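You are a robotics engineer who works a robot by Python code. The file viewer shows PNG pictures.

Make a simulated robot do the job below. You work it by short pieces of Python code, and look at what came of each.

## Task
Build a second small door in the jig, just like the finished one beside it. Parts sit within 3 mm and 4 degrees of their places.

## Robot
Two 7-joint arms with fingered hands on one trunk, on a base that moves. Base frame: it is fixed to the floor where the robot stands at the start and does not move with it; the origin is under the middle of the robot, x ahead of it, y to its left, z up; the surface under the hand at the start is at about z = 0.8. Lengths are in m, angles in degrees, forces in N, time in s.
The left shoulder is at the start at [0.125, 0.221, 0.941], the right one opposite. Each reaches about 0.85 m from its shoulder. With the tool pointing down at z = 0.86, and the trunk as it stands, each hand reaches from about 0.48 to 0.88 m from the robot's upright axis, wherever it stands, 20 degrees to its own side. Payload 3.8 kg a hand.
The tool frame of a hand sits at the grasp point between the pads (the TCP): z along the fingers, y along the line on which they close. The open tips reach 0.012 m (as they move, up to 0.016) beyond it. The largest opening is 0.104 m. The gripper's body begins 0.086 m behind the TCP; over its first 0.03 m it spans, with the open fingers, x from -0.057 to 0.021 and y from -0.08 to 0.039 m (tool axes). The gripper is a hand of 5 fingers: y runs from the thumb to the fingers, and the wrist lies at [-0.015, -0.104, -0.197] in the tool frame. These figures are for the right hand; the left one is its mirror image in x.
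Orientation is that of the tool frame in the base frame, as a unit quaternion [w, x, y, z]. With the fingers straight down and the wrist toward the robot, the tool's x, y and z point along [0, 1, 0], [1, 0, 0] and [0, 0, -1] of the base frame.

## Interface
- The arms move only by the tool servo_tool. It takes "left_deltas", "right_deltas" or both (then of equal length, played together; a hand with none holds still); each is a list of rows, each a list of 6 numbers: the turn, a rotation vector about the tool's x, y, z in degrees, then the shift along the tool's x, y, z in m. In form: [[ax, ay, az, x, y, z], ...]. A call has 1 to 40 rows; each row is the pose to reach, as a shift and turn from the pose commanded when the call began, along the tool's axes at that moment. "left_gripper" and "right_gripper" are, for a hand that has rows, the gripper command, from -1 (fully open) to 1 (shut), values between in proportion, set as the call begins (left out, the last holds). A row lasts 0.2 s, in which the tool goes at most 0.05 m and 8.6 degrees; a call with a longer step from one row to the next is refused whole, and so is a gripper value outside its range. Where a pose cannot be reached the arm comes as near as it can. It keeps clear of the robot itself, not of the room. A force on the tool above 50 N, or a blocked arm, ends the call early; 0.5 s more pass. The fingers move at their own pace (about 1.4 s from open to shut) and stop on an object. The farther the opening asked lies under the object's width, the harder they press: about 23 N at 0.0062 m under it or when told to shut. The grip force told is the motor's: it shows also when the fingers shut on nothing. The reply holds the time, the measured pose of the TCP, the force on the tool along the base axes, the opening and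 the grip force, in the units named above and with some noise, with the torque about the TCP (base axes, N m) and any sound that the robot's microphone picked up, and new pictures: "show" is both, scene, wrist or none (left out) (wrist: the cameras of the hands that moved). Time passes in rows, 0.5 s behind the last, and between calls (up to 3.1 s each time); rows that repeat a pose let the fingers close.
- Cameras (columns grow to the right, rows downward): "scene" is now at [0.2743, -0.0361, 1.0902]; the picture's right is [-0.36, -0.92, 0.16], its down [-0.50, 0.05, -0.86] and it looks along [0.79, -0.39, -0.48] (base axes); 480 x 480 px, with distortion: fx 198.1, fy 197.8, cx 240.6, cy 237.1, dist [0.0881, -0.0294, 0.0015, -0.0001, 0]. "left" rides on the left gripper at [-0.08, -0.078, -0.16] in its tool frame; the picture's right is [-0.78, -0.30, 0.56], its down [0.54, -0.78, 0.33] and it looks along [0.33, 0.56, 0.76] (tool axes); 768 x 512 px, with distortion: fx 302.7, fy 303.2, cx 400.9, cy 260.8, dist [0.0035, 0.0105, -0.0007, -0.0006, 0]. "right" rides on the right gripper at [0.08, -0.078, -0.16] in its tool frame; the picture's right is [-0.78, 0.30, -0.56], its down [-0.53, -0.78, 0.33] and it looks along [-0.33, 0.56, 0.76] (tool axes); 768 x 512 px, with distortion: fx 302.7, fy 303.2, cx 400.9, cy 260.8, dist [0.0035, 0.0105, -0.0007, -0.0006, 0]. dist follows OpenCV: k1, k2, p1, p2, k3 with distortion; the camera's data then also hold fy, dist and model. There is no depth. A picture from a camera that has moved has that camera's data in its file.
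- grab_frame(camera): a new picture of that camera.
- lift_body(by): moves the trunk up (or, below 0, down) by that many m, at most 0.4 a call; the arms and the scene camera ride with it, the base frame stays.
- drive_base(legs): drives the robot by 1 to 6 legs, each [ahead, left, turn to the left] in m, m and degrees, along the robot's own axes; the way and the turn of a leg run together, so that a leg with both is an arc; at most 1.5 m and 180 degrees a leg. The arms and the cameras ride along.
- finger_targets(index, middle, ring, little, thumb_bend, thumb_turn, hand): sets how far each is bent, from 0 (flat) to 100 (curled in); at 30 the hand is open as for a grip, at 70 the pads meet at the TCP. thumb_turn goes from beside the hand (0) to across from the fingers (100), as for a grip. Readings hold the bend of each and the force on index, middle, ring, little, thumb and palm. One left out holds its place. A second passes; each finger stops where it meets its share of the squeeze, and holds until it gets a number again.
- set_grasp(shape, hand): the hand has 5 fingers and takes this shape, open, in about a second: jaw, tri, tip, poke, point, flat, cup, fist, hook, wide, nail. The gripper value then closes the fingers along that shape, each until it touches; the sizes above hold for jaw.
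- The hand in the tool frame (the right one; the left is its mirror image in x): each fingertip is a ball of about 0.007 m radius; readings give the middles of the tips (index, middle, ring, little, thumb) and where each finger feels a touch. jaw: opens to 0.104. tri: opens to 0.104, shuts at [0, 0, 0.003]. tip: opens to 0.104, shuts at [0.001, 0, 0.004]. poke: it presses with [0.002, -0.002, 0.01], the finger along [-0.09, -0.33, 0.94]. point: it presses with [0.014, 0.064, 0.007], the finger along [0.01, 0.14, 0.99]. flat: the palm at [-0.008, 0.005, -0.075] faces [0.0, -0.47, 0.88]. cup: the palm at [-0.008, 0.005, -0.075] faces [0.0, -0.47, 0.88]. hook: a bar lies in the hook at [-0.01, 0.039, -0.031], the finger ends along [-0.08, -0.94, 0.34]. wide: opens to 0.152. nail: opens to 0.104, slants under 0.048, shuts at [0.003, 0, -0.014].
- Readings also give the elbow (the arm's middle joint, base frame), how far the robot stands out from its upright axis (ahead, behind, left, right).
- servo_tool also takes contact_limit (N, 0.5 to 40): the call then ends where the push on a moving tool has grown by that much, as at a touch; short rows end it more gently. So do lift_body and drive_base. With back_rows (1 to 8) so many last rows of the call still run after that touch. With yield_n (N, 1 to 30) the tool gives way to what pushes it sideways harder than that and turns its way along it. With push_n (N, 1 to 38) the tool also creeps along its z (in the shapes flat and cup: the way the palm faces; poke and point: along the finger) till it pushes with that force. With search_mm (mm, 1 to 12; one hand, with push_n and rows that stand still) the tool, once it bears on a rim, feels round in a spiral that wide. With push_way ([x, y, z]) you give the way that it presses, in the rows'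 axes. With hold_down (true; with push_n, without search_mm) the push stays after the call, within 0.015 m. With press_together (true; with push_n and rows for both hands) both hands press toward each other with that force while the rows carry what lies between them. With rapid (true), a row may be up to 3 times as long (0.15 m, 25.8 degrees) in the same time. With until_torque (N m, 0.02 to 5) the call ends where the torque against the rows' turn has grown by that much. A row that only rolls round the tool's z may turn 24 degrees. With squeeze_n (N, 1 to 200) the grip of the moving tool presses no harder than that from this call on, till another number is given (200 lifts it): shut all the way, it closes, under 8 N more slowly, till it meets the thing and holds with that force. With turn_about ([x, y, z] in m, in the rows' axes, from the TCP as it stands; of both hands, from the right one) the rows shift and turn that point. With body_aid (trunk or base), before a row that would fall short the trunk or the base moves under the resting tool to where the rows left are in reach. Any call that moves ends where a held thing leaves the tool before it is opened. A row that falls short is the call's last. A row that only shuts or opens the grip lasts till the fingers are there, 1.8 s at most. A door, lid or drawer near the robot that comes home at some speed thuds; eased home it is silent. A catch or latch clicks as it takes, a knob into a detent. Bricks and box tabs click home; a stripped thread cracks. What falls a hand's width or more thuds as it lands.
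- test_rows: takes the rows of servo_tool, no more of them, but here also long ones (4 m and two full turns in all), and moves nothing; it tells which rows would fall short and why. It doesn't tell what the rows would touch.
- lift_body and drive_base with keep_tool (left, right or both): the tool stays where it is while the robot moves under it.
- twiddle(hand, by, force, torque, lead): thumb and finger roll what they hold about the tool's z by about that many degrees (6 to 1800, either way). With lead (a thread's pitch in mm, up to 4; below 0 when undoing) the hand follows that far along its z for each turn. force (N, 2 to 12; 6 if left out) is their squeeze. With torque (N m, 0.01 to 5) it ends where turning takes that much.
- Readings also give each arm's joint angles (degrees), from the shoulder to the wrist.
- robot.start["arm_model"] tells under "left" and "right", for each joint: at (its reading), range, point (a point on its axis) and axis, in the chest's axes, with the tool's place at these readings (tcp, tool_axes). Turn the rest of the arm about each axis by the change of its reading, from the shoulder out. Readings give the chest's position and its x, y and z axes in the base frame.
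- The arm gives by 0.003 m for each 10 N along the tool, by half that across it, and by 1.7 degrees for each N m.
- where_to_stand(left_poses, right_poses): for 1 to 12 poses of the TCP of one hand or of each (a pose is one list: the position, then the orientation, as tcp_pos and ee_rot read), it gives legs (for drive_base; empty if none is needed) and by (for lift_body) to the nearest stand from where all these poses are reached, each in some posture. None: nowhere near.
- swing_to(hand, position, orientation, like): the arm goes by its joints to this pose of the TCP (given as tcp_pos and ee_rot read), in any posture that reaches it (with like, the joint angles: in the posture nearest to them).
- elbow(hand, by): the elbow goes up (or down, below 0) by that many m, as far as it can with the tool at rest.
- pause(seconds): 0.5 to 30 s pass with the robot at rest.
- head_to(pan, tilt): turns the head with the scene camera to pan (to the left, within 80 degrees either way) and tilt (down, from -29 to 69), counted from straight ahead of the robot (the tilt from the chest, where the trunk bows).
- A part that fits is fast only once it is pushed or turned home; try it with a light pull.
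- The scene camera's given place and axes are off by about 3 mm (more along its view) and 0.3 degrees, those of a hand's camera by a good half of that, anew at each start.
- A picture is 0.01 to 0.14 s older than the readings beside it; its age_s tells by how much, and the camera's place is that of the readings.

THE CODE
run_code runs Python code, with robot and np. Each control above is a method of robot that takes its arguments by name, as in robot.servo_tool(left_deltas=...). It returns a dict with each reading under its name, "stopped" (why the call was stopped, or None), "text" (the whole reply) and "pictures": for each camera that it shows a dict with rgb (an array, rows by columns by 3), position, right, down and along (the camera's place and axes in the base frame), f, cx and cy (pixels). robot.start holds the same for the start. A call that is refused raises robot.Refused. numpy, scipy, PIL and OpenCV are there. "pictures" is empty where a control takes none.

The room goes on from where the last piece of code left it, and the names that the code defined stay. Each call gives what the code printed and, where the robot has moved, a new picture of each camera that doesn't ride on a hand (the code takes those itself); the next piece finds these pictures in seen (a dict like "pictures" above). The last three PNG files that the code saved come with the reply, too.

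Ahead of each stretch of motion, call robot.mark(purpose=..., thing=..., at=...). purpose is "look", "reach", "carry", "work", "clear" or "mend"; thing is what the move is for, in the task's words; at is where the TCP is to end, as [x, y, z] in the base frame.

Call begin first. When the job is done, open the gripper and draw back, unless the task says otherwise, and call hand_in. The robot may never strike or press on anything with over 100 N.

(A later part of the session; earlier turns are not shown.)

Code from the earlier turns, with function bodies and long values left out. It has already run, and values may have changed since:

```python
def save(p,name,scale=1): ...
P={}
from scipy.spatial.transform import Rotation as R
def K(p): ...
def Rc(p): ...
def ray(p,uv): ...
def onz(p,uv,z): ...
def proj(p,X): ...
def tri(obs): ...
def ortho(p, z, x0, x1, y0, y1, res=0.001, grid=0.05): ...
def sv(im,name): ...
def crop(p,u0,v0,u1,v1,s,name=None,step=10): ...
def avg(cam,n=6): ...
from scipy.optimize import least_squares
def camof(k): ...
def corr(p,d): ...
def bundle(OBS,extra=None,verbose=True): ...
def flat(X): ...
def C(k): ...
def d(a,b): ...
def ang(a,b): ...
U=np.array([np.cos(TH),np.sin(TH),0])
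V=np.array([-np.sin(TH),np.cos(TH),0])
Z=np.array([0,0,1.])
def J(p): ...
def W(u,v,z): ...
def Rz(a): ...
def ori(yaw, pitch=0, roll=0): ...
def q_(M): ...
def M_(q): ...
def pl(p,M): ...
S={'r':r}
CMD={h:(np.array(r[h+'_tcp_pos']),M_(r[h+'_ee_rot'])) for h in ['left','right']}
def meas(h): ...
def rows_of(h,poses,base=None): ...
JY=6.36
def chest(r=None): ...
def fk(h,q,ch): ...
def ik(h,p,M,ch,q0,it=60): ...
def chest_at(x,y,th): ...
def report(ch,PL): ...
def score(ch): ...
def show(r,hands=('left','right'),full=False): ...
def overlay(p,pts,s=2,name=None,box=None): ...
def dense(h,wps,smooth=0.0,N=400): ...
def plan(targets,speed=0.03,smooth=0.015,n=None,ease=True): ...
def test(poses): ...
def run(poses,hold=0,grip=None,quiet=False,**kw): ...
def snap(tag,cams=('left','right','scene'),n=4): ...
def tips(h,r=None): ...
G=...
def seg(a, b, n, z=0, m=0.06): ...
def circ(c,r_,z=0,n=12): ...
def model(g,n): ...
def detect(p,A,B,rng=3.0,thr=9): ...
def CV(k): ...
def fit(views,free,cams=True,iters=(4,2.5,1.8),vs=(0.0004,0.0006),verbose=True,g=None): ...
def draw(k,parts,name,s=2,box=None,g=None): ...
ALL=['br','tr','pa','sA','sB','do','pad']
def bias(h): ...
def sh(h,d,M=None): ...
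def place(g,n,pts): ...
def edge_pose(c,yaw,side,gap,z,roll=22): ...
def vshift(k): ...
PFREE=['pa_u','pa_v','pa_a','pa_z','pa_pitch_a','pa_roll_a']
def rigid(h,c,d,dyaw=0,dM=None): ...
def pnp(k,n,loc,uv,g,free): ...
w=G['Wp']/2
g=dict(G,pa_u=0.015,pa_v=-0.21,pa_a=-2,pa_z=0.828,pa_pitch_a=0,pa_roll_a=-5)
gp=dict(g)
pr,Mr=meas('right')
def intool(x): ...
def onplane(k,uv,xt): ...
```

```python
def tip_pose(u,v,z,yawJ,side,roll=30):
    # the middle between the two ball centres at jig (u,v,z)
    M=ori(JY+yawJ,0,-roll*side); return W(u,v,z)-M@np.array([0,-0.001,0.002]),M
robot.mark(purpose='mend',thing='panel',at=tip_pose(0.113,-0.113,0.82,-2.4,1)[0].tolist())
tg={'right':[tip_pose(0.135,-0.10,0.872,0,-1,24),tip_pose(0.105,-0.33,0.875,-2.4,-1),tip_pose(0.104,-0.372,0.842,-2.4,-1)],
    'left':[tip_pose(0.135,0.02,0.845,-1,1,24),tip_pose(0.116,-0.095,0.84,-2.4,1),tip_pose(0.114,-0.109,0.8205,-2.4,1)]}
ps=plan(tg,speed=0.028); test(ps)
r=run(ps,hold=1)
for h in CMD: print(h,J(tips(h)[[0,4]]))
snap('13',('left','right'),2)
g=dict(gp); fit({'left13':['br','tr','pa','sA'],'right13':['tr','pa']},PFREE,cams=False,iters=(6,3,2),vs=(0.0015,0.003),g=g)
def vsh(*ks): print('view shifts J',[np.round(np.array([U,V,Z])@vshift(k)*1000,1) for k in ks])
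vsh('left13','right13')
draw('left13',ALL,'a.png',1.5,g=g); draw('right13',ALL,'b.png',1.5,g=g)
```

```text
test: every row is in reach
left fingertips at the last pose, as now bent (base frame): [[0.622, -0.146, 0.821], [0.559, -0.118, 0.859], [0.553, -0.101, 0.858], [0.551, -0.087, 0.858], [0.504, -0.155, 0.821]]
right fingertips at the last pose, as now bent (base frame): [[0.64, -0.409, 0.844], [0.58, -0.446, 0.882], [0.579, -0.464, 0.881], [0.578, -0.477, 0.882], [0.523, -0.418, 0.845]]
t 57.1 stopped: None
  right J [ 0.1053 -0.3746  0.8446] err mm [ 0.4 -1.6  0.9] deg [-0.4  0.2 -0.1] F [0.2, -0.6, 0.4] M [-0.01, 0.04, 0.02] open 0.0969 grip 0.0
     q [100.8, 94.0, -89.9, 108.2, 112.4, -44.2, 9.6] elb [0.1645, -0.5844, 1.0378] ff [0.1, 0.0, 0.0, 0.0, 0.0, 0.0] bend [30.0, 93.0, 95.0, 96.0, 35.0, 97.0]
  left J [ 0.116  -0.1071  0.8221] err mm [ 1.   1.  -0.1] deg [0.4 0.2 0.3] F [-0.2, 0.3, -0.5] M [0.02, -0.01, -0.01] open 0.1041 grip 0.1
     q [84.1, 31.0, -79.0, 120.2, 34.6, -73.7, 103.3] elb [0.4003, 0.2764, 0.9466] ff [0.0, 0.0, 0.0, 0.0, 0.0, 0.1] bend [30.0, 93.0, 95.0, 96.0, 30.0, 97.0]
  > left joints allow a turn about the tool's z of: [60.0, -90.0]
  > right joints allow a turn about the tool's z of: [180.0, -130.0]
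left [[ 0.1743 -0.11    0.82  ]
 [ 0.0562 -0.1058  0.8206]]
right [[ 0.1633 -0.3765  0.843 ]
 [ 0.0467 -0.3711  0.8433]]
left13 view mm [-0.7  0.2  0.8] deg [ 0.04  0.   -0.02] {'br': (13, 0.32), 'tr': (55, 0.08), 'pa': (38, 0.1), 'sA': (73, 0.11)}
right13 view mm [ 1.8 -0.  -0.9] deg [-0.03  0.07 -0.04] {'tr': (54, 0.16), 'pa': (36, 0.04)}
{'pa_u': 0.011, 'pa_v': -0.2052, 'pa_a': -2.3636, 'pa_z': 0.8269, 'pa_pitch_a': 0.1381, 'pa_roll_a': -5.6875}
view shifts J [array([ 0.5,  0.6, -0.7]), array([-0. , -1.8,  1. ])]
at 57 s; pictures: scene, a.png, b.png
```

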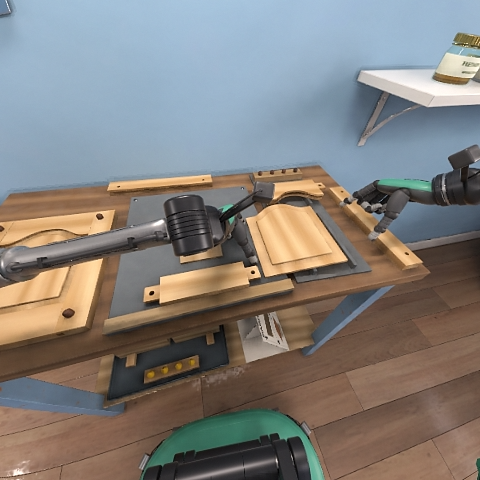

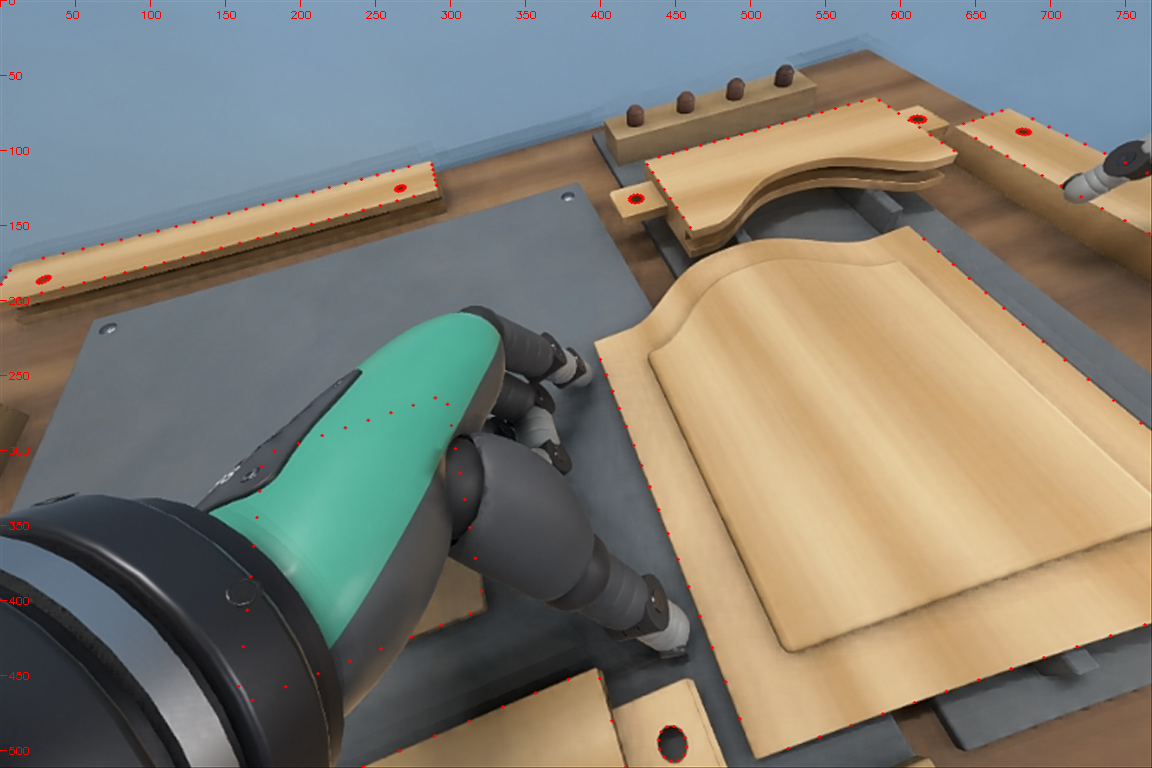

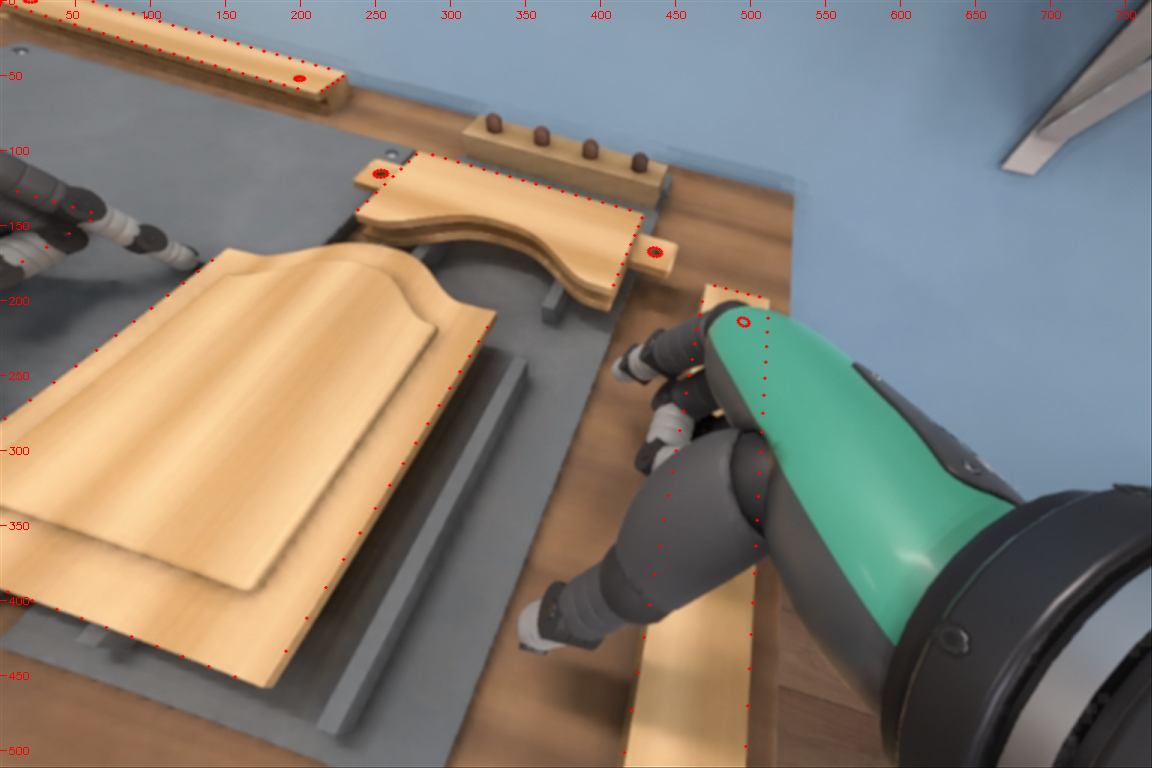

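```python
robot.mark(purpose='mend',thing='panel',at=tip_pose(0.11,-0.172,0.82,-2.4,1)[0].tolist())
r=run(plan({'left':[tip_pose(0.111,-0.172,0.8195,-2.4,1)]},n=10),contact_limit=8)
for h in CMD: print(h,J(tips(h)[[0,4]]))
snap('14',('left','right'),2)
g=dict(G,pa_u=0.008,pa_v=-0.262,pa_a=-2.4,pa_pitch_a=0,pa_roll_a=0); fit({'left14':['br','tr','pa','sA'],'right14':['tr','pa']},PFREE,cams=False,iters=(12,7,3,2),vs=(0.0015,0.003),g=g)
vsh('left14','right14')
draw('left14',ALL,'a.png',1.5,g=g); draw('right14',ALL,'b.png',1.5,g=g)
```

```text
t 60.5 stopped: None
  left J [ 0.1124 -0.1708  0.8225] err mm [0.4 0.3 1.3] deg [0.4 0.2 0.3] F [0.4, 1.5, 1.0] M [-0.01, 0.06, -0.03] open 0.0944 grip 0.1
     q [85.1, 18.3, -80.2, 110.5, 32.6, -76.2, 105.0] elb [0.4211, 0.2128, 0.9392] ff [0.8, 0.0, 0.0, 0.1, 1.8, 0.1] bend [30.0, 93.0, 95.0, 96.0, 38.0, 97.0]
  > left_touch: [[-0.0013, 0.0577, 0.0083], -, -, -, [-0.0016, -0.0587, 0.009]]
  > left joints allow a turn about the tool's z of: [260.0, -100.0]
left [[ 0.1705 -0.1749  0.8211]
 [ 0.056  -0.1709  0.8226]]
right [[ 0.1621 -0.3752  0.8444]
 [ 0.0455 -0.3701  0.8445]]
left14 view mm [-1.7 -0.7  1. ] deg [-0.02  0.08 -0.  ] {'tr': (55, 0.1), 'pa': (39, 0.04), 'sA': (52, 0.12)}
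right14 view mm [-0.1 -0.2 -0.5] deg [-0.01  0.21  0.14] {'tr': (54, 0.17), 'pa': (16, 0.05)}
{'pa_u': 0.008, 'pa_v': -0.2576, 'pa_a': -2.2047, 'pa_z': 0.8155, 'pa_pitch_a': -0.0369, 'pa_roll_a': -15.6423}
view shifts J [array([ 1.6,  1.3, -0.3]), array([-0.1,  0.1,  0.5])]
at 61 s; pictures: scene, a.png, b.png
```

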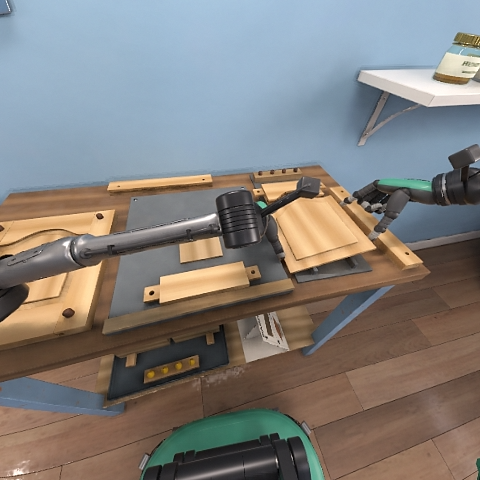

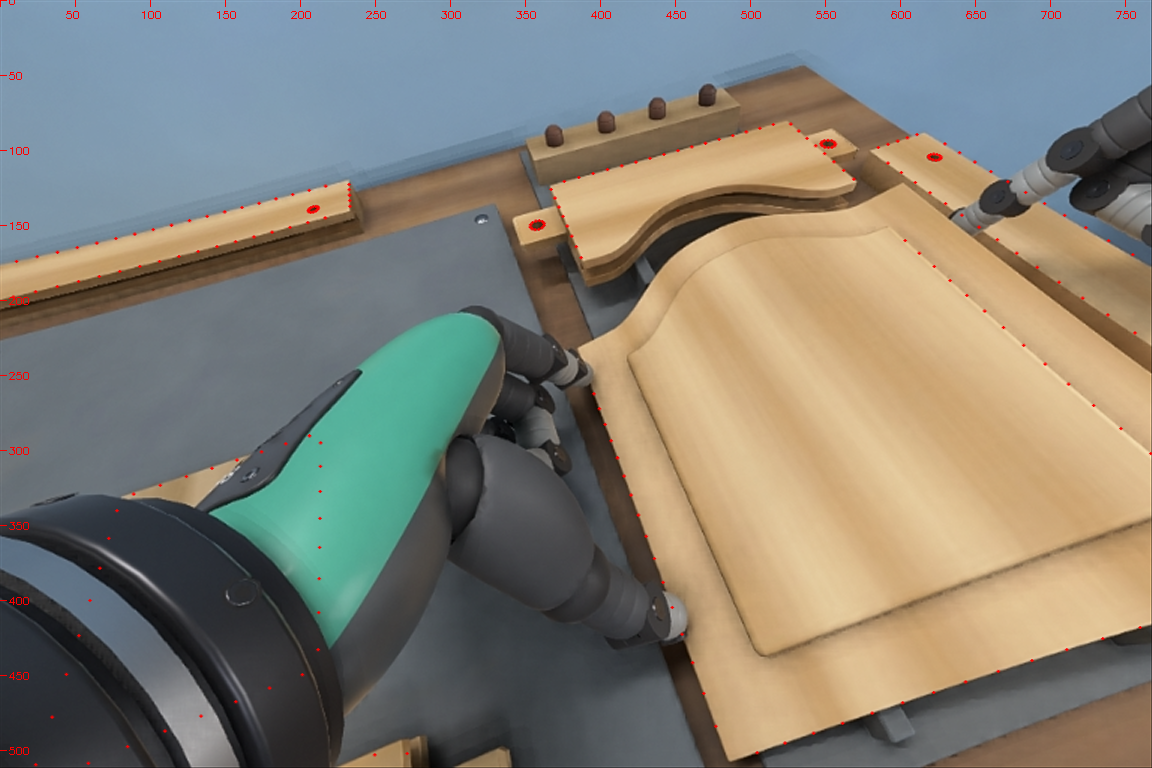

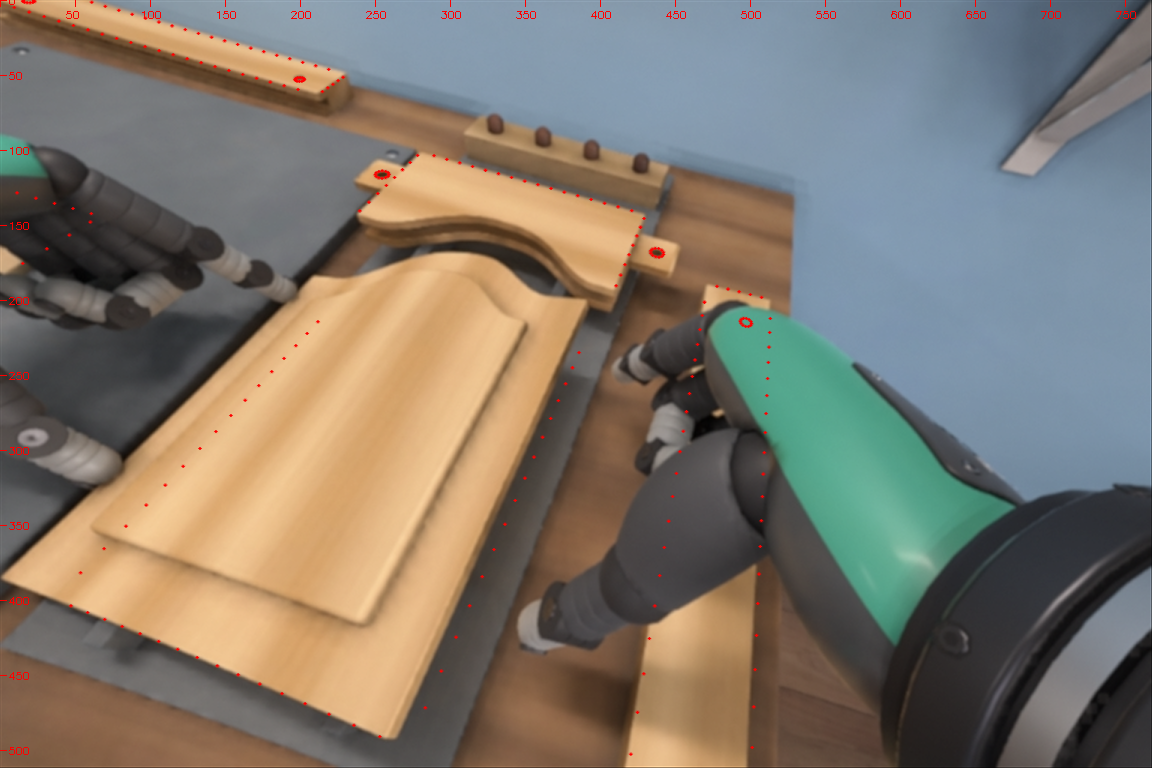

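```python
robot.mark(purpose='reach',thing='panel',at=tip_pose(0.108,-0.163,0.82,-2.3,1)[0].tolist())
tg={'left':[tip_pose(0.111,-0.171,0.8345,-2.3,1),tip_pose(0.11,-0.162,0.8345,-2.3,1),tip_pose(0.108,-0.162,0.8205,-2.3,1)],
    'right':[tip_pose(0.10,-0.366,0.82,-2.3,-1)]}
r=run(plan(tg,n=9,smooth=0.002,ease=False),hold=1)
for h in CMD: print(h,J(tips(h)[[0,4]]))
snap('15',('left','right'),2)
g=dict(G,pa_u=0.008,pa_v=-0.26,pa_a=-2.3,pa_pitch_a=0,pa_roll_a=0); fit({'left15':['br','tr','pa','sA'],'right15':['tr','pa']},['pa_u','pa_v','pa_a'],cams=False,iters=(10,6,3,2),vs=(0.0015,0.003),g=g)
vsh('left15','right15')
draw('left15',ALL,'a.png',1.5,g=g); draw('right15',ALL,'b.png',1.5,g=g)
```

```text
t 63.0 stopped: None
  left J [ 0.1098 -0.1611  0.8233] err mm [ 0.8 -0.1  1.1] deg [0.4 0.2 0.2] F [-0.1, -0.8, 0.6] M [0.02, -0.01, -0.02] open 0.0984 grip 0.1
     q [84.8, 20.2, -80.1, 112.8, 32.5, -76.4, 105.3] elb [0.4221, 0.2241, 0.9417] ff [0.1, 0.1, 0.1, 0.1, 0.1, 0.0] bend [30.0, 93.0, 95.0, 96.0, 34.0, 97.0]
  right J [ 0.1012 -0.3674  0.8235] err mm [ 0.2 -0.4  1.8] deg [-0.6  0.2 -0.1] F [0.8, -0.7, -0.4] M [0.0, 0.01, 0.02] open 0.0969 grip 0.1
     q [98.6, 94.1, -91.4, 109.5, 111.6, -40.4, 9.2] elb [0.1612, -0.5852, 1.0368] ff [0.1, 0.0, 0.1, 0.1, 0.1, 0.0] bend [30.0, 93.0, 95.0, 96.0, 35.0, 97.0]
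  > left joints allow a turn about the tool's z of: [250.0, -90.0]
  > right joints allow a turn about the tool's z of: [180.0, -160.0]
left [[ 0.1678 -0.1643  0.8214]
 [ 0.051  -0.1593  0.823 ]]
right [[ 0.1592 -0.3692  0.8219]
 [ 0.0426 -0.364   0.8222]]
left15 view mm [-0.2 -0.9  1.3] deg [-0.03  0.04  0.04] {'br': (2, 1.36), 'tr': (55, 0.12), 'pa': (41, 0.06), 'sA': (54, 0.11)}
right15 view mm [-1.2 -0.3 -0.5] deg [-0.1   0.16  0.09] {'tr': (55, 0.13), 'pa': (43, 0.13)}
{'pa_u': 0.0109, 'pa_v': -0.259, 'pa_a': -2.1339}
view shifts J [array([ 1.5, -0.2, -0.6]), array([-0.3,  1.2,  0.5])]
at 63 s; pictures: scene, a.png, b.png
```

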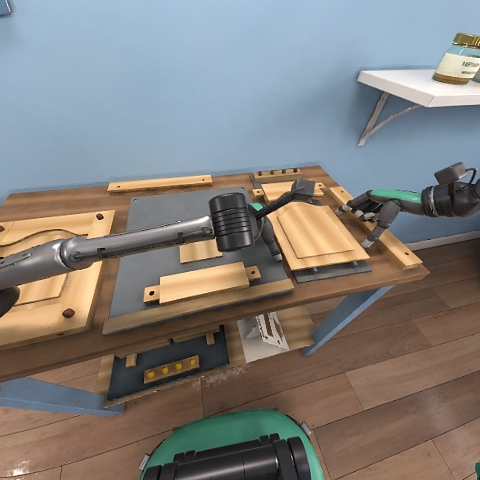

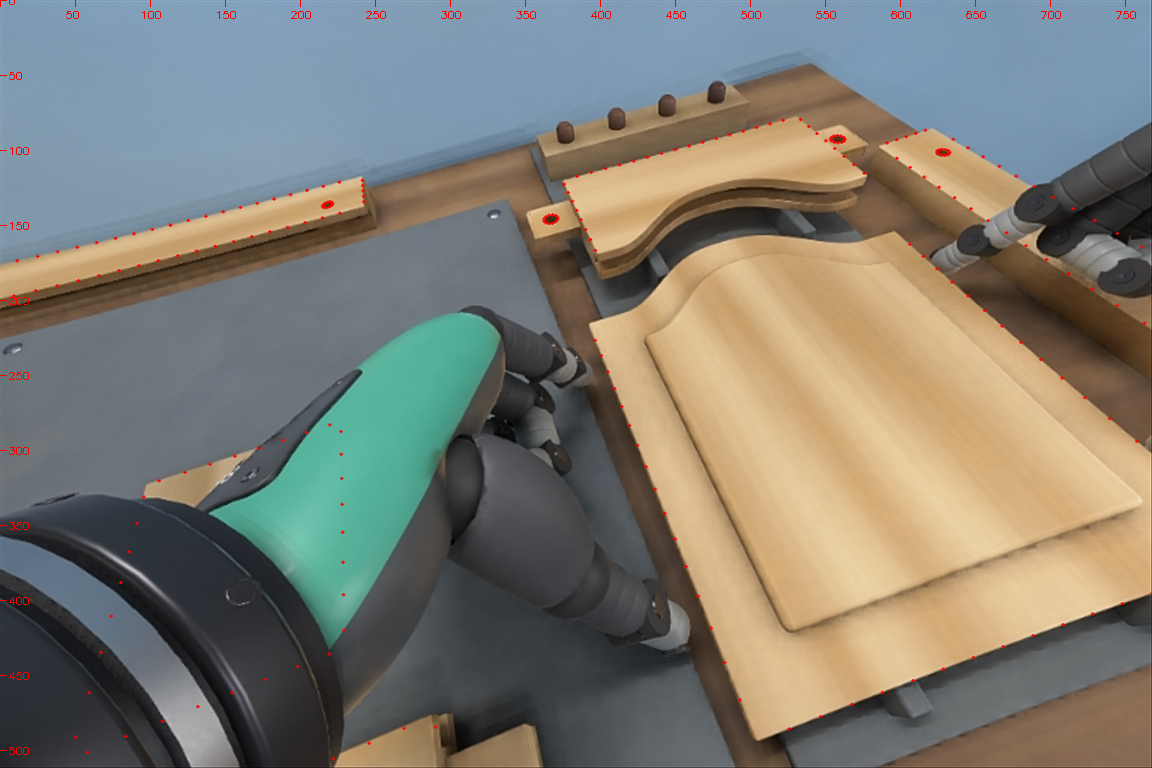

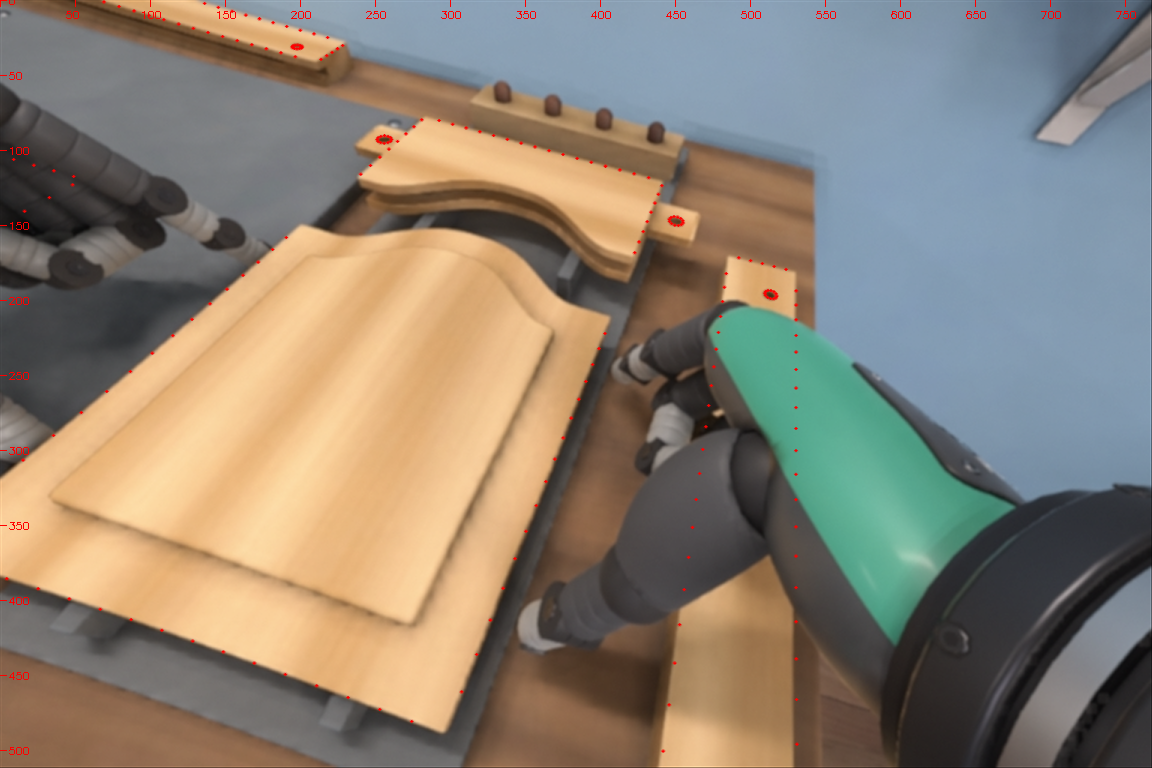

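```python
robot.mark(purpose='reach',thing='panel',at=tip_pose(0.101,-0.355,0.811,-2.2,-1)[0].tolist())
tg={'left':[tip_pose(0.108,-0.1705,0.8185,-2.4,1),tip_pose(0.108,-0.1765,0.8105,-2.4,1)],
    'right':[tip_pose(0.101,-0.364,0.812,-2.1,-1),tip_pose(0.101,-0.3565,0.8098,-2.1,-1)]}
r=run(plan(tg,n=6,smooth=0.002),hold=2,contact_limit=8)
for h in CMD: print(h,J(tips(h)[[0,4]]),r[h+'_fingertips'][0],r[h+'_fingertips'][4])
snap('16',('left','right'),2)
g=dict(g,pa_v=-0.262); fit({'left16':['br','tr','pa','sA'],'right16':['tr','pa']},PFREE,cams=False,iters=(8,5,3,2),vs=(0.0015,0.003),g=g)
vsh('left16','right16')
draw('left16',ALL,'a.png',1.5,g=g); draw('right16',ALL,'b.png',1.5,g=g)
```

```text
t 65.3 stopped: None
  left J [ 0.1107 -0.175   0.8126] err mm [1.6 0.6 0.4] deg [0.4 0.2 0.3] F [0.1, 0.7, 0.9] M [0.0, 0.01, 0.02] open 0.098 grip 0.0
     q [84.0, 17.6, -80.9, 110.0, 30.9, -75.8, 105.7] elb [0.4202, 0.2131, 0.9334] ff [0.4, 0.0, 0.0, 0.0, 0.3, 0.1] bend [30.0, 93.0, 95.0, 96.0, 34.0, 97.0]
  right J [ 0.1023 -0.3588  0.8142] err mm [ 0.3 -1.2  2.7] deg [-0.5  0.1 -0.3] F [0.2, -2.3, 1.7] M [0.02, -0.02, 0.0] open 0.0968 grip 0.1
     q [97.5, 93.4, -91.9, 110.4, 110.0, -38.4, 10.6] elb [0.1634, -0.5813, 1.036] ff [1.1, 0.0, 0.1, 0.1, 0.8, 0.1] bend [30.0, 93.0, 95.0, 96.0, 36.0, 98.0]
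  > left_mean force: [0.04, 0.73, 0.24]
  > left_touch: [[-0.0078, 0.0545, -0.0062], -, -, -, [-0.0003, -0.0582, -0.0051]]
  > right_mean force: [-0.34, -1.35, 1.65]
  > right_touch: [[-0.0009, 0.0585, 0.0076], -, -, -, [-0.002, -0.0597, 0.0067]]
  > left joints allow a turn about the tool's z of: [260.0, -100.0]
  > right joints allow a turn about the tool's z of: [170.0, -160.0]
left [[ 0.1687 -0.1782  0.8107]
 [ 0.051  -0.1738  0.8116]] [-0.0002, 0.0581, 0.002] [-0.0002, -0.0597, 0.0015]
right [[ 0.1616 -0.3602  0.8117]
 [ 0.0436 -0.3554  0.8128]] [-0.0002, 0.0594, 0.0026] [0.0001, -0.0587, 0.0018]
left16 view mm [ 0.7 -0.1  1.1] deg [0.06 0.02 0.05] {'br': (2, 1.61), 'tr': (56, 0.1), 'pa': (41, 0.09), 'sA': (50, 0.11)}
right16 view mm [-0.9 -0.1 -2.4] deg [-0.07  0.07  0.03] {'tr': (54, 0.13), 'pa': (43, 0.1)}
{'pa_u': 0.011, 'pa_v': -0.2628, 'pa_a': -1.7336, 'pa_z': 0.8286, 'pa_pitch_a': 0.0164, 'pa_roll_a': 0.0974}
view shifts J [array([ 0.4, -0.8, -0.9]), array([-1.5,  0.8,  1.9])]
at 65 s; pictures: scene, a.png, b.png
```

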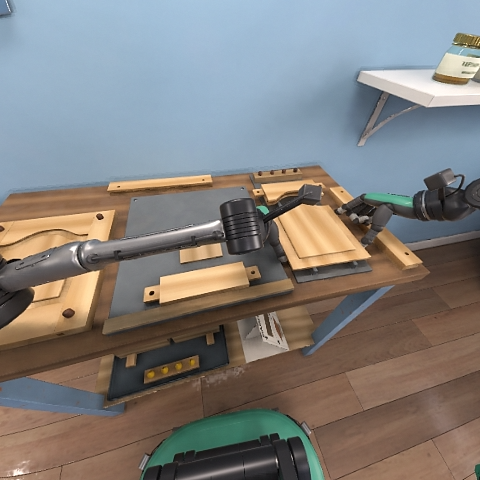

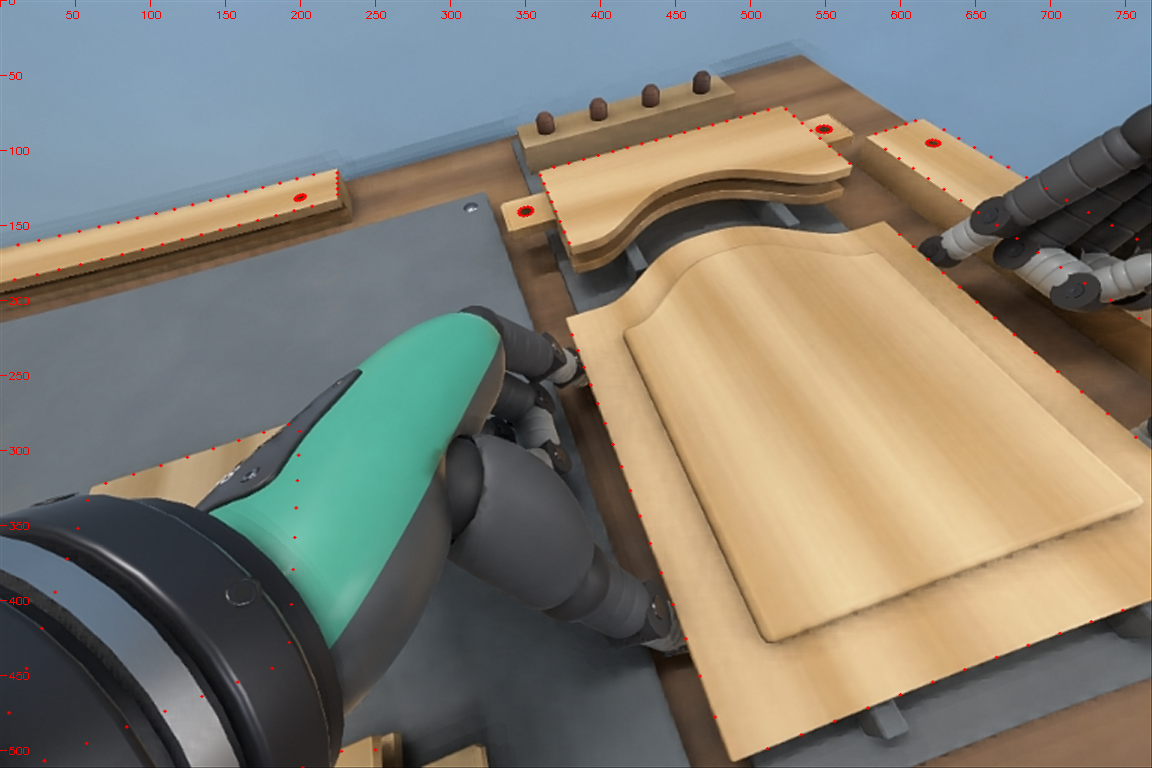

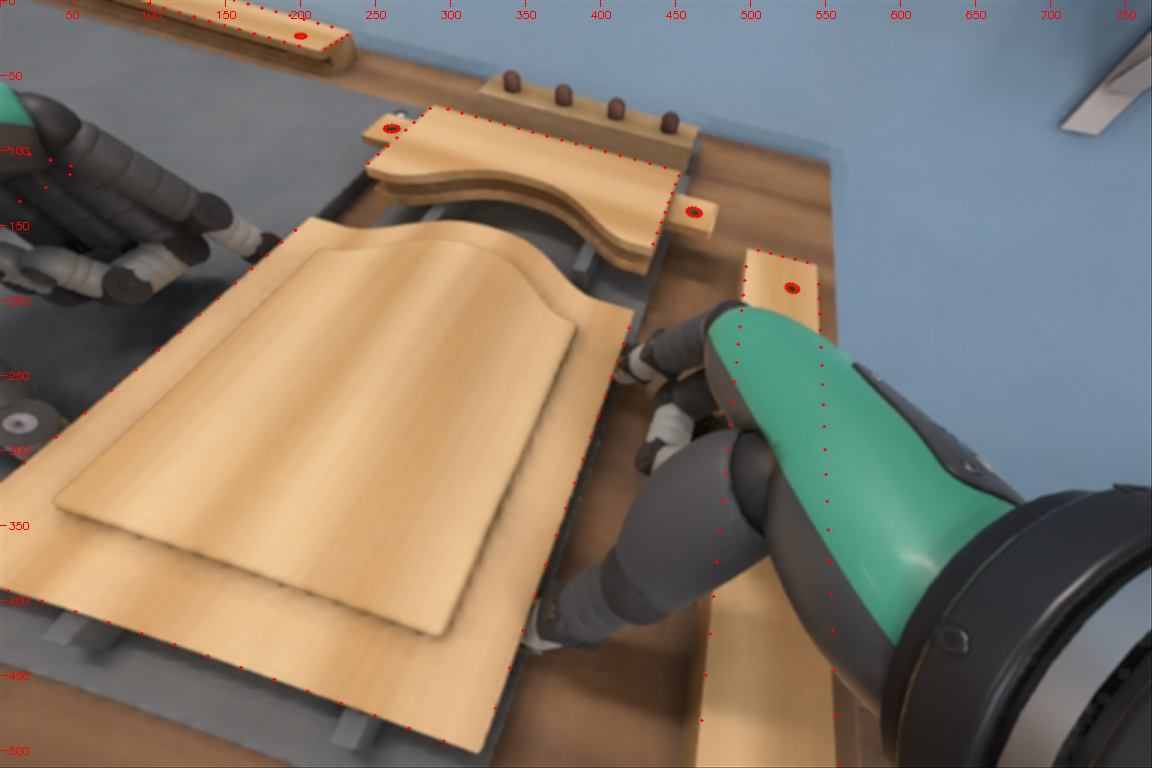

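```python
tg={'left':[sh('left',-0.001*V+[0,0,0.003]),sh('left',-0.002*V+[0,0,0.005])],
    'right':[sh('right',0.002*V+[0,0,0.003]),sh('right',0.005*V+[0,0,0.004])]}
r=run(plan(tg,n=6,smooth=0.001,ease=False),hold=2,contact_limit=14)
def state(tag,lp=['br','tr','pa','sA'],rp=['tr','pa'],it=(8,5,3,2),pics=True):
    r=S['r']
    for h in CMD: print(h,J(tips(h)[[0,4]]).round(4).tolist(),r[h+'_fingertips'][0],r[h+'_fingertips'][4])
    snap(tag,('left','right'),2)
    fit({'left'+tag:lp,'right'+tag:rp},PFREE,cams=False,iters=it,vs=(0.0015,0.003),g=g)
    vsh('left'+tag,'right'+tag)
    if pics: draw('left'+tag,ALL,'a.png',1.4,g=g); draw('right'+tag,ALL,'b.png',1.4,g=g)
g['pa_z']+=0.006; state('17')
```

```text
t 69.5 stopped: None
  left J [ 0.1107 -0.1752  0.8168] err mm [ 1.7  2.3 -0.4] deg [0.4 0.2 0.3] F [-1.2, 6.2, -1.5] M [-0.03, -0.02, -0.02] open 0.0871 grip 0.1
     q [84.3, 17.3, -80.5, 109.8, 31.4, -76.2, 105.4] elb [0.4204, 0.2124, 0.9373] ff [2.9, 0.0, 0.0, 0.0, 3.1, 0.0] bend [33.0, 93.0, 95.0, 96.0, 36.0, 100.0]
  right J [ 0.1026 -0.355   0.8174] err mm [ 0.6 -2.5  1.9] deg [-0.2 -0.5 -0.4] F [1.9, -6.9, 0.2] M [0.0, -0.1, -0.07] open 0.0861 grip 0.0
     q [97.4, 93.7, -91.7, 111.1, 110.1, -37.9, 10.9] elb [0.1613, -0.5847, 1.0323] ff [5.6, 0.0, 0.1, 0.1, 2.4, 0.1] bend [38.0, 93.0, 95.0, 96.0, 37.0, 98.0]
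  > left_mean force: [-0.38, 4.93, -0.72]
  > left_touch: [[-0.0051, 0.0554, -0.008], -, -, -, [-0.0057, -0.0574, -0.0083]]
  > right_mean force: [0.88, -6.81, 1.09]
  > right_touch: [[0.0027, 0.0491, 0.0015], -, -, -, [0.0073, -0.0558, -0.0046]]
  > left joints allow a turn about the tool's z of: [260.0, -100.0]
  > right joints allow a turn about the tool's z of: [170.0, -160.0]
left [[0.1665, -0.1785, 0.8143], [0.0517, -0.1732, 0.8155]] [0.0, 0.0558, 0.0026] [0.0007, -0.0591, 0.0014]
right [[0.1502, -0.3551, 0.8131], [0.0471, -0.3511, 0.8157]] [-0.0006, 0.0475, 0.005] [0.0007, -0.0556, 0.0018]
left17 view mm [-1.2 -1.6  0.5] deg [ 0.06  0.01 -0.  ] {'br': (1, 1.33), 'tr': (55, 0.09), 'pa': (41, 0.06), 'sA': (50, 0.1)}
right17 view mm [-0.5  0.   0.1] deg [-0.06  0.08  0.  ] {'tr': (54, 0.15), 'pa': (43, 0.08)}
{'pa_u': 0.01, 'pa_v': -0.26, 'pa_a': -2.4792, 'pa_z': 0.8322, 'pa_pitch_a': -0.4899, 'pa_roll_a': 0.7847}
view shifts J [array([1.9, 0.6, 0.6]), array([-0.1,  0.5, -0.1])]
at 70 s; pictures: scene, a.png, b.png
```

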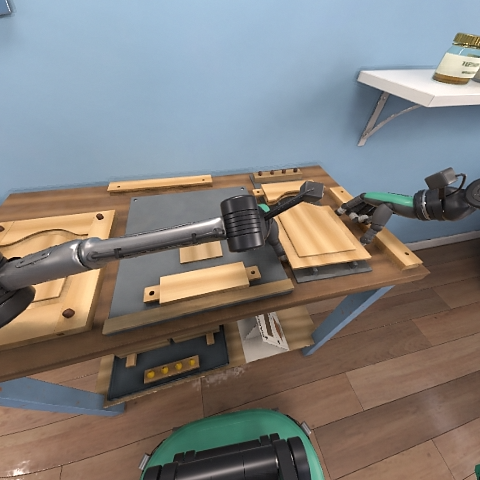

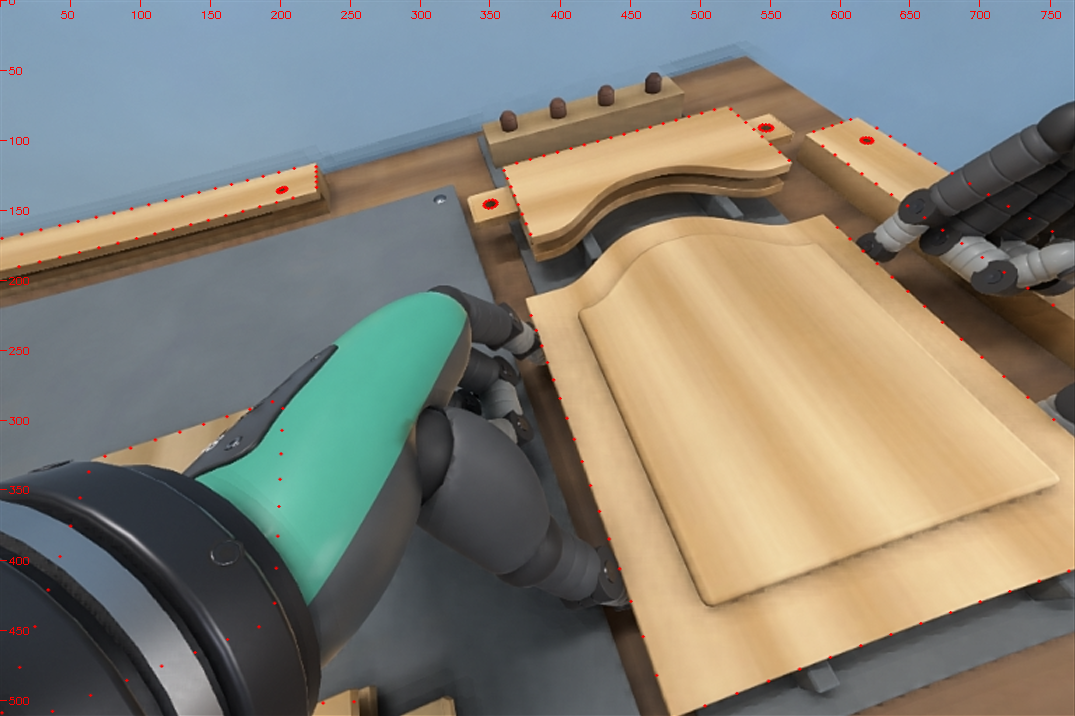

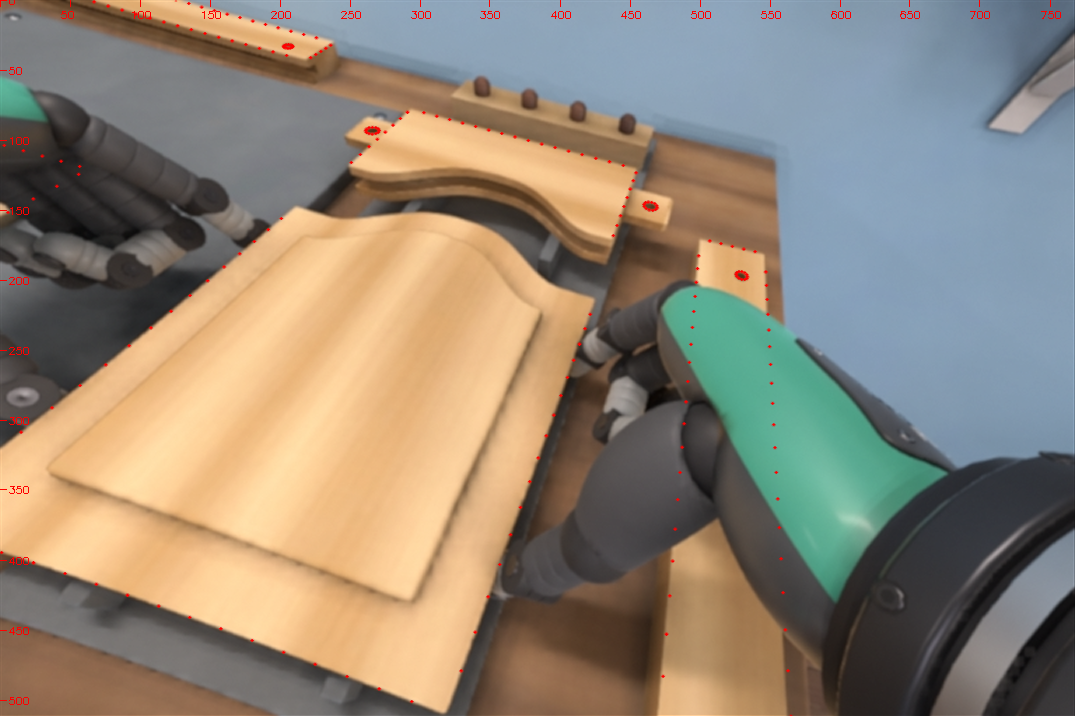

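```python
robot.mark(purpose='carry',thing='panel',at=W(0.155,-0.09,0.825).tolist())
tg={'left':[sh('left',-0.0007*V+[0,0,0.031])],'right':[sh('right',0.0007*V+[0,0,0.033])]}
r=run(plan(tg,n=8),hold=1)
g['pa_z']+=0.032; state('18')
```

```text
t 71.6 stopped: None
  left J [ 0.1116 -0.1752  0.8484] err mm [2.5 3.1 0.2] deg [-0.1  0.2  0.8] F [-0.7, 6.4, -1.1] M [-0.06, 0.03, 0.18] open 0.0938 grip 0.1
     q [87.0, 16.9, -78.0, 110.8, 34.9, -78.8, 105.1] elb [0.4246, 0.2067, 0.9534] ff [4.3, 0.1, 0.0, 0.0, 1.6, 0.0] bend [29.0, 93.0, 95.0, 96.0, 38.0, 98.0]
  right J [ 0.1025 -0.3553  0.8475] err mm [ 0.6 -3.5 -1. ] deg [-0.1 -0.1 -0.4] F [1.9, -6.4, -0.9] M [0.05, 0.0, -0.16] open 0.0861 grip 0.0
     q [99.2, 94.4, -88.0, 112.0, 109.7, -42.8, 14.0] elb [0.159, -0.583, 1.0376] ff [4.3, 0.0, 0.1, 0.1, 1.5, 0.0] bend [35.0, 93.0, 95.0, 96.0, 38.0, 98.0]
  > left_touch: [[-0.0072, 0.0549, -0.0082], -, -, -, [-0.0075, -0.0547, -0.0134]]
  > right_touch: [[0.0063, 0.0511, -0.0052], -, -, -, [0.0085, -0.0552, -0.011]]
  > left joints allow a turn about the tool's z of: [70.0, -90.0]
  > right joints allow a turn about the tool's z of: [170.0, -160.0]
left [[0.1708, -0.1788, 0.8479], [0.0566, -0.1761, 0.8477]] [-0.0015, 0.0593, 0.0012] [-0.0017, -0.0549, 0.002]
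right [[0.1541, -0.3543, 0.8449], [0.0476, -0.3495, 0.8468]] [0.0015, 0.0515, 0.004] [0.0026, -0.0551, 0.0022]
left18 view mm [-0.5 -0.1  1.5] deg [ 0.14  0.01 -0.09] {'br': (2, 1.06), 'tr': (55, 0.11), 'pa': (41, 0.05), 'sA': (56, 0.09)}
right18 view mm [-1.5 -0.2 -0.7] deg [ 0.01 -0.   -0.05] {'tr': (55, 0.23), 'pa': (43, 0.12)}
{'pa_u': 0.0128, 'pa_v': -0.2614, 'pa_a': -2.1172, 'pa_z': 0.87, 'pa_pitch_a': -2.6164, 'pa_roll_a': 0.7041}
view shifts J [array([ 1.1,  0.3, -1.1]), array([-0.6,  1.4,  0.6])]
at 72 s; pictures: scene, a.png, b.png
```

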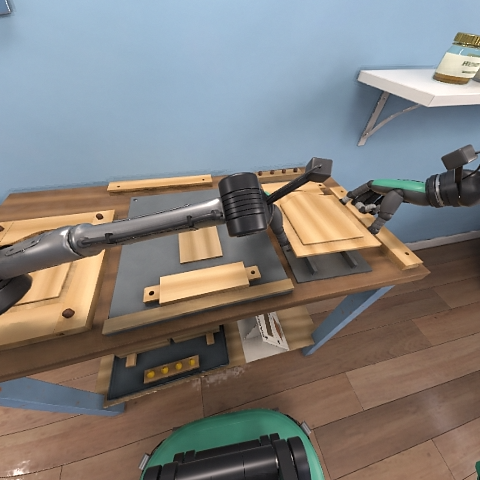

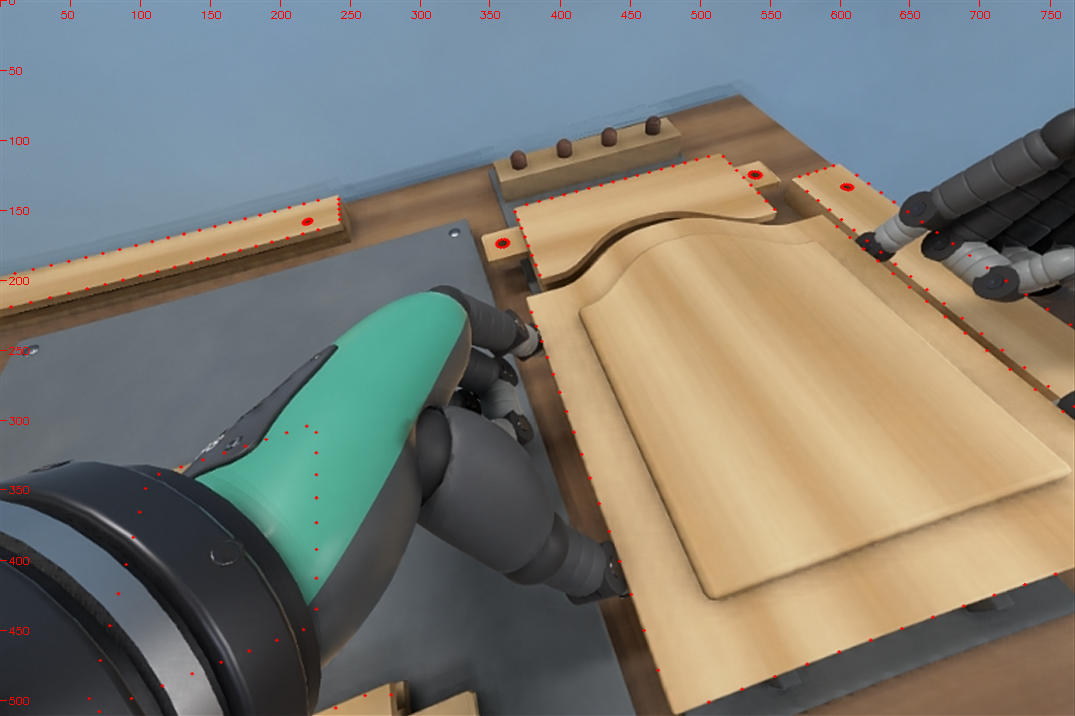

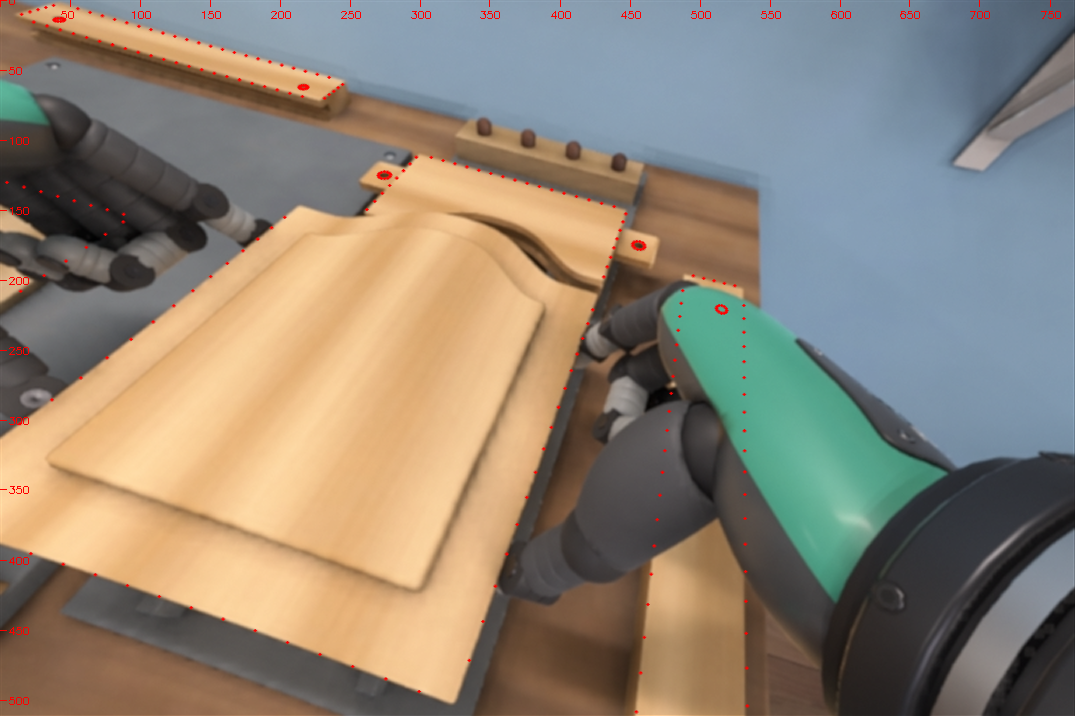

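```python
bx,by,bh=S['r']['robot x, y, heading']; b=np.array([bx,by,0]); dy=G['br_a']-g['pa_a']
p0=W(g['pa_u'],g['pa_v'],0); p1=W(0.062,-0.0005,0); b1=p1-Rz(dy)@(p0-b); leg=Rz(-bh-dy/2)@(b1-b); print(b1,leg,dy)
robot.mark(purpose='carry',thing='panel',at=W(0.155,-0.094,0.848).tolist())
old={h:meas(h) for h in CMD}
r=robot.drive_base(legs=[[float(leg[0]),float(leg[1]),float(dy)]],contact_limit=25); S['r']=r
for h in CMD: CMD[h]=meas(h)
show(r); print(r['robot x, y, heading'])
# the panel rides with the right hand
dM=CMD['right'][1]@old['right'][1].T; pn=CMD['right'][0]+dM@(W(g['pa_u'],g['pa_v'],g['pa_z'])-old['right'][0]); j=J(pn)
g.update(pa_u=j[0],pa_v=j[1],pa_a=g['pa_a']+R.from_matrix(dM).as_rotvec(degrees=True)[2]); print(j)
state('19',['br','pa','sA'],['br','pa','sA'],it=(10,6,3,2))
```

```text
[0.0755 0.1819 0.    ] [0.0155 0.2496 0.    ] 2.033500711763578
t 81.7 stopped: None
  left J [0.1574 0.0876 0.8481] err mm [0. 0. 0.] deg [0. 0. 0.] F [-0.7, 6.9, -1.0] M [-0.04, -0.04, 0.11] open 0.0867 grip 0.2
     q [87.0, 16.9, -78.0, 110.7, 34.8, -78.7, 105.1] elb [0.4291, 0.4721, 0.9497] ff [4.4, 0.0, 0.1, 0.0, 2.0, 0.0] bend [36.0, 93.0, 95.0, 96.0, 38.0, 98.0]
  right J [ 0.1546 -0.0906  0.8498] err mm [0. 0. 0.] deg [0. 0. 0.] F [1.0, -5.3, -1.3] M [0.05, 0.0, -0.19] open 0.0862 grip 0.0
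     q [99.3, 94.4, -87.9, 111.9, 109.6, -43.2, 14.2] elb [0.1887, -0.3289, 1.0384] ff [5.3, 0.1, 0.0, 0.0, 1.0, 0.0] bend [36.0, 93.0, 95.0, 96.0, 38.0, 98.0]
  > left_touch: [[-0.0074, 0.0489, -0.0073], -, -, -, [-0.0078, -0.0555, -0.0133]]
  > right_touch: [[0.0063, 0.0494, -0.0078], -, -, -, [0.0091, -0.055, -0.0123]]
[0.0788, 0.1815, 2.0]
[0.0618 0.0001 0.8726]
left [[0.2075, 0.0849, 0.8446], [0.1011, 0.0846, 0.848]] [-0.0009, 0.05, 0.0044] [-0.0023, -0.0564, 0.0016]
right [[0.2044, -0.0887, 0.8466], [0.0983, -0.0866, 0.8493]] [0.0005, 0.0498, 0.0039] [0.0027, -0.0563, 0.0023]
left19 view mm [ 0.5  0.1 -0.3] deg [ 0.1  -0.08 -0.07] {'pa': (28, 0.09), 'sA': (78, 0.07)}
right19 view mm [-0.9  0.4 -0.7] deg [-0.05  0.06 -0.12] {'pa': (30, 0.12), 'sA': (78, 0.09)}
{'pa_u': 0.0598, 'pa_v': -0.0017, 'pa_a': -0.4904, 'pa_z': 0.8709, 'pa_pitch_a': -3.1627, 'pa_roll_a': -0.3415}
view shifts J [array([-0.4, -0.4,  0.2]), array([-1. ,  0.7,  0.3])]
at 82 s; pictures: scene, a.png, b.png
```

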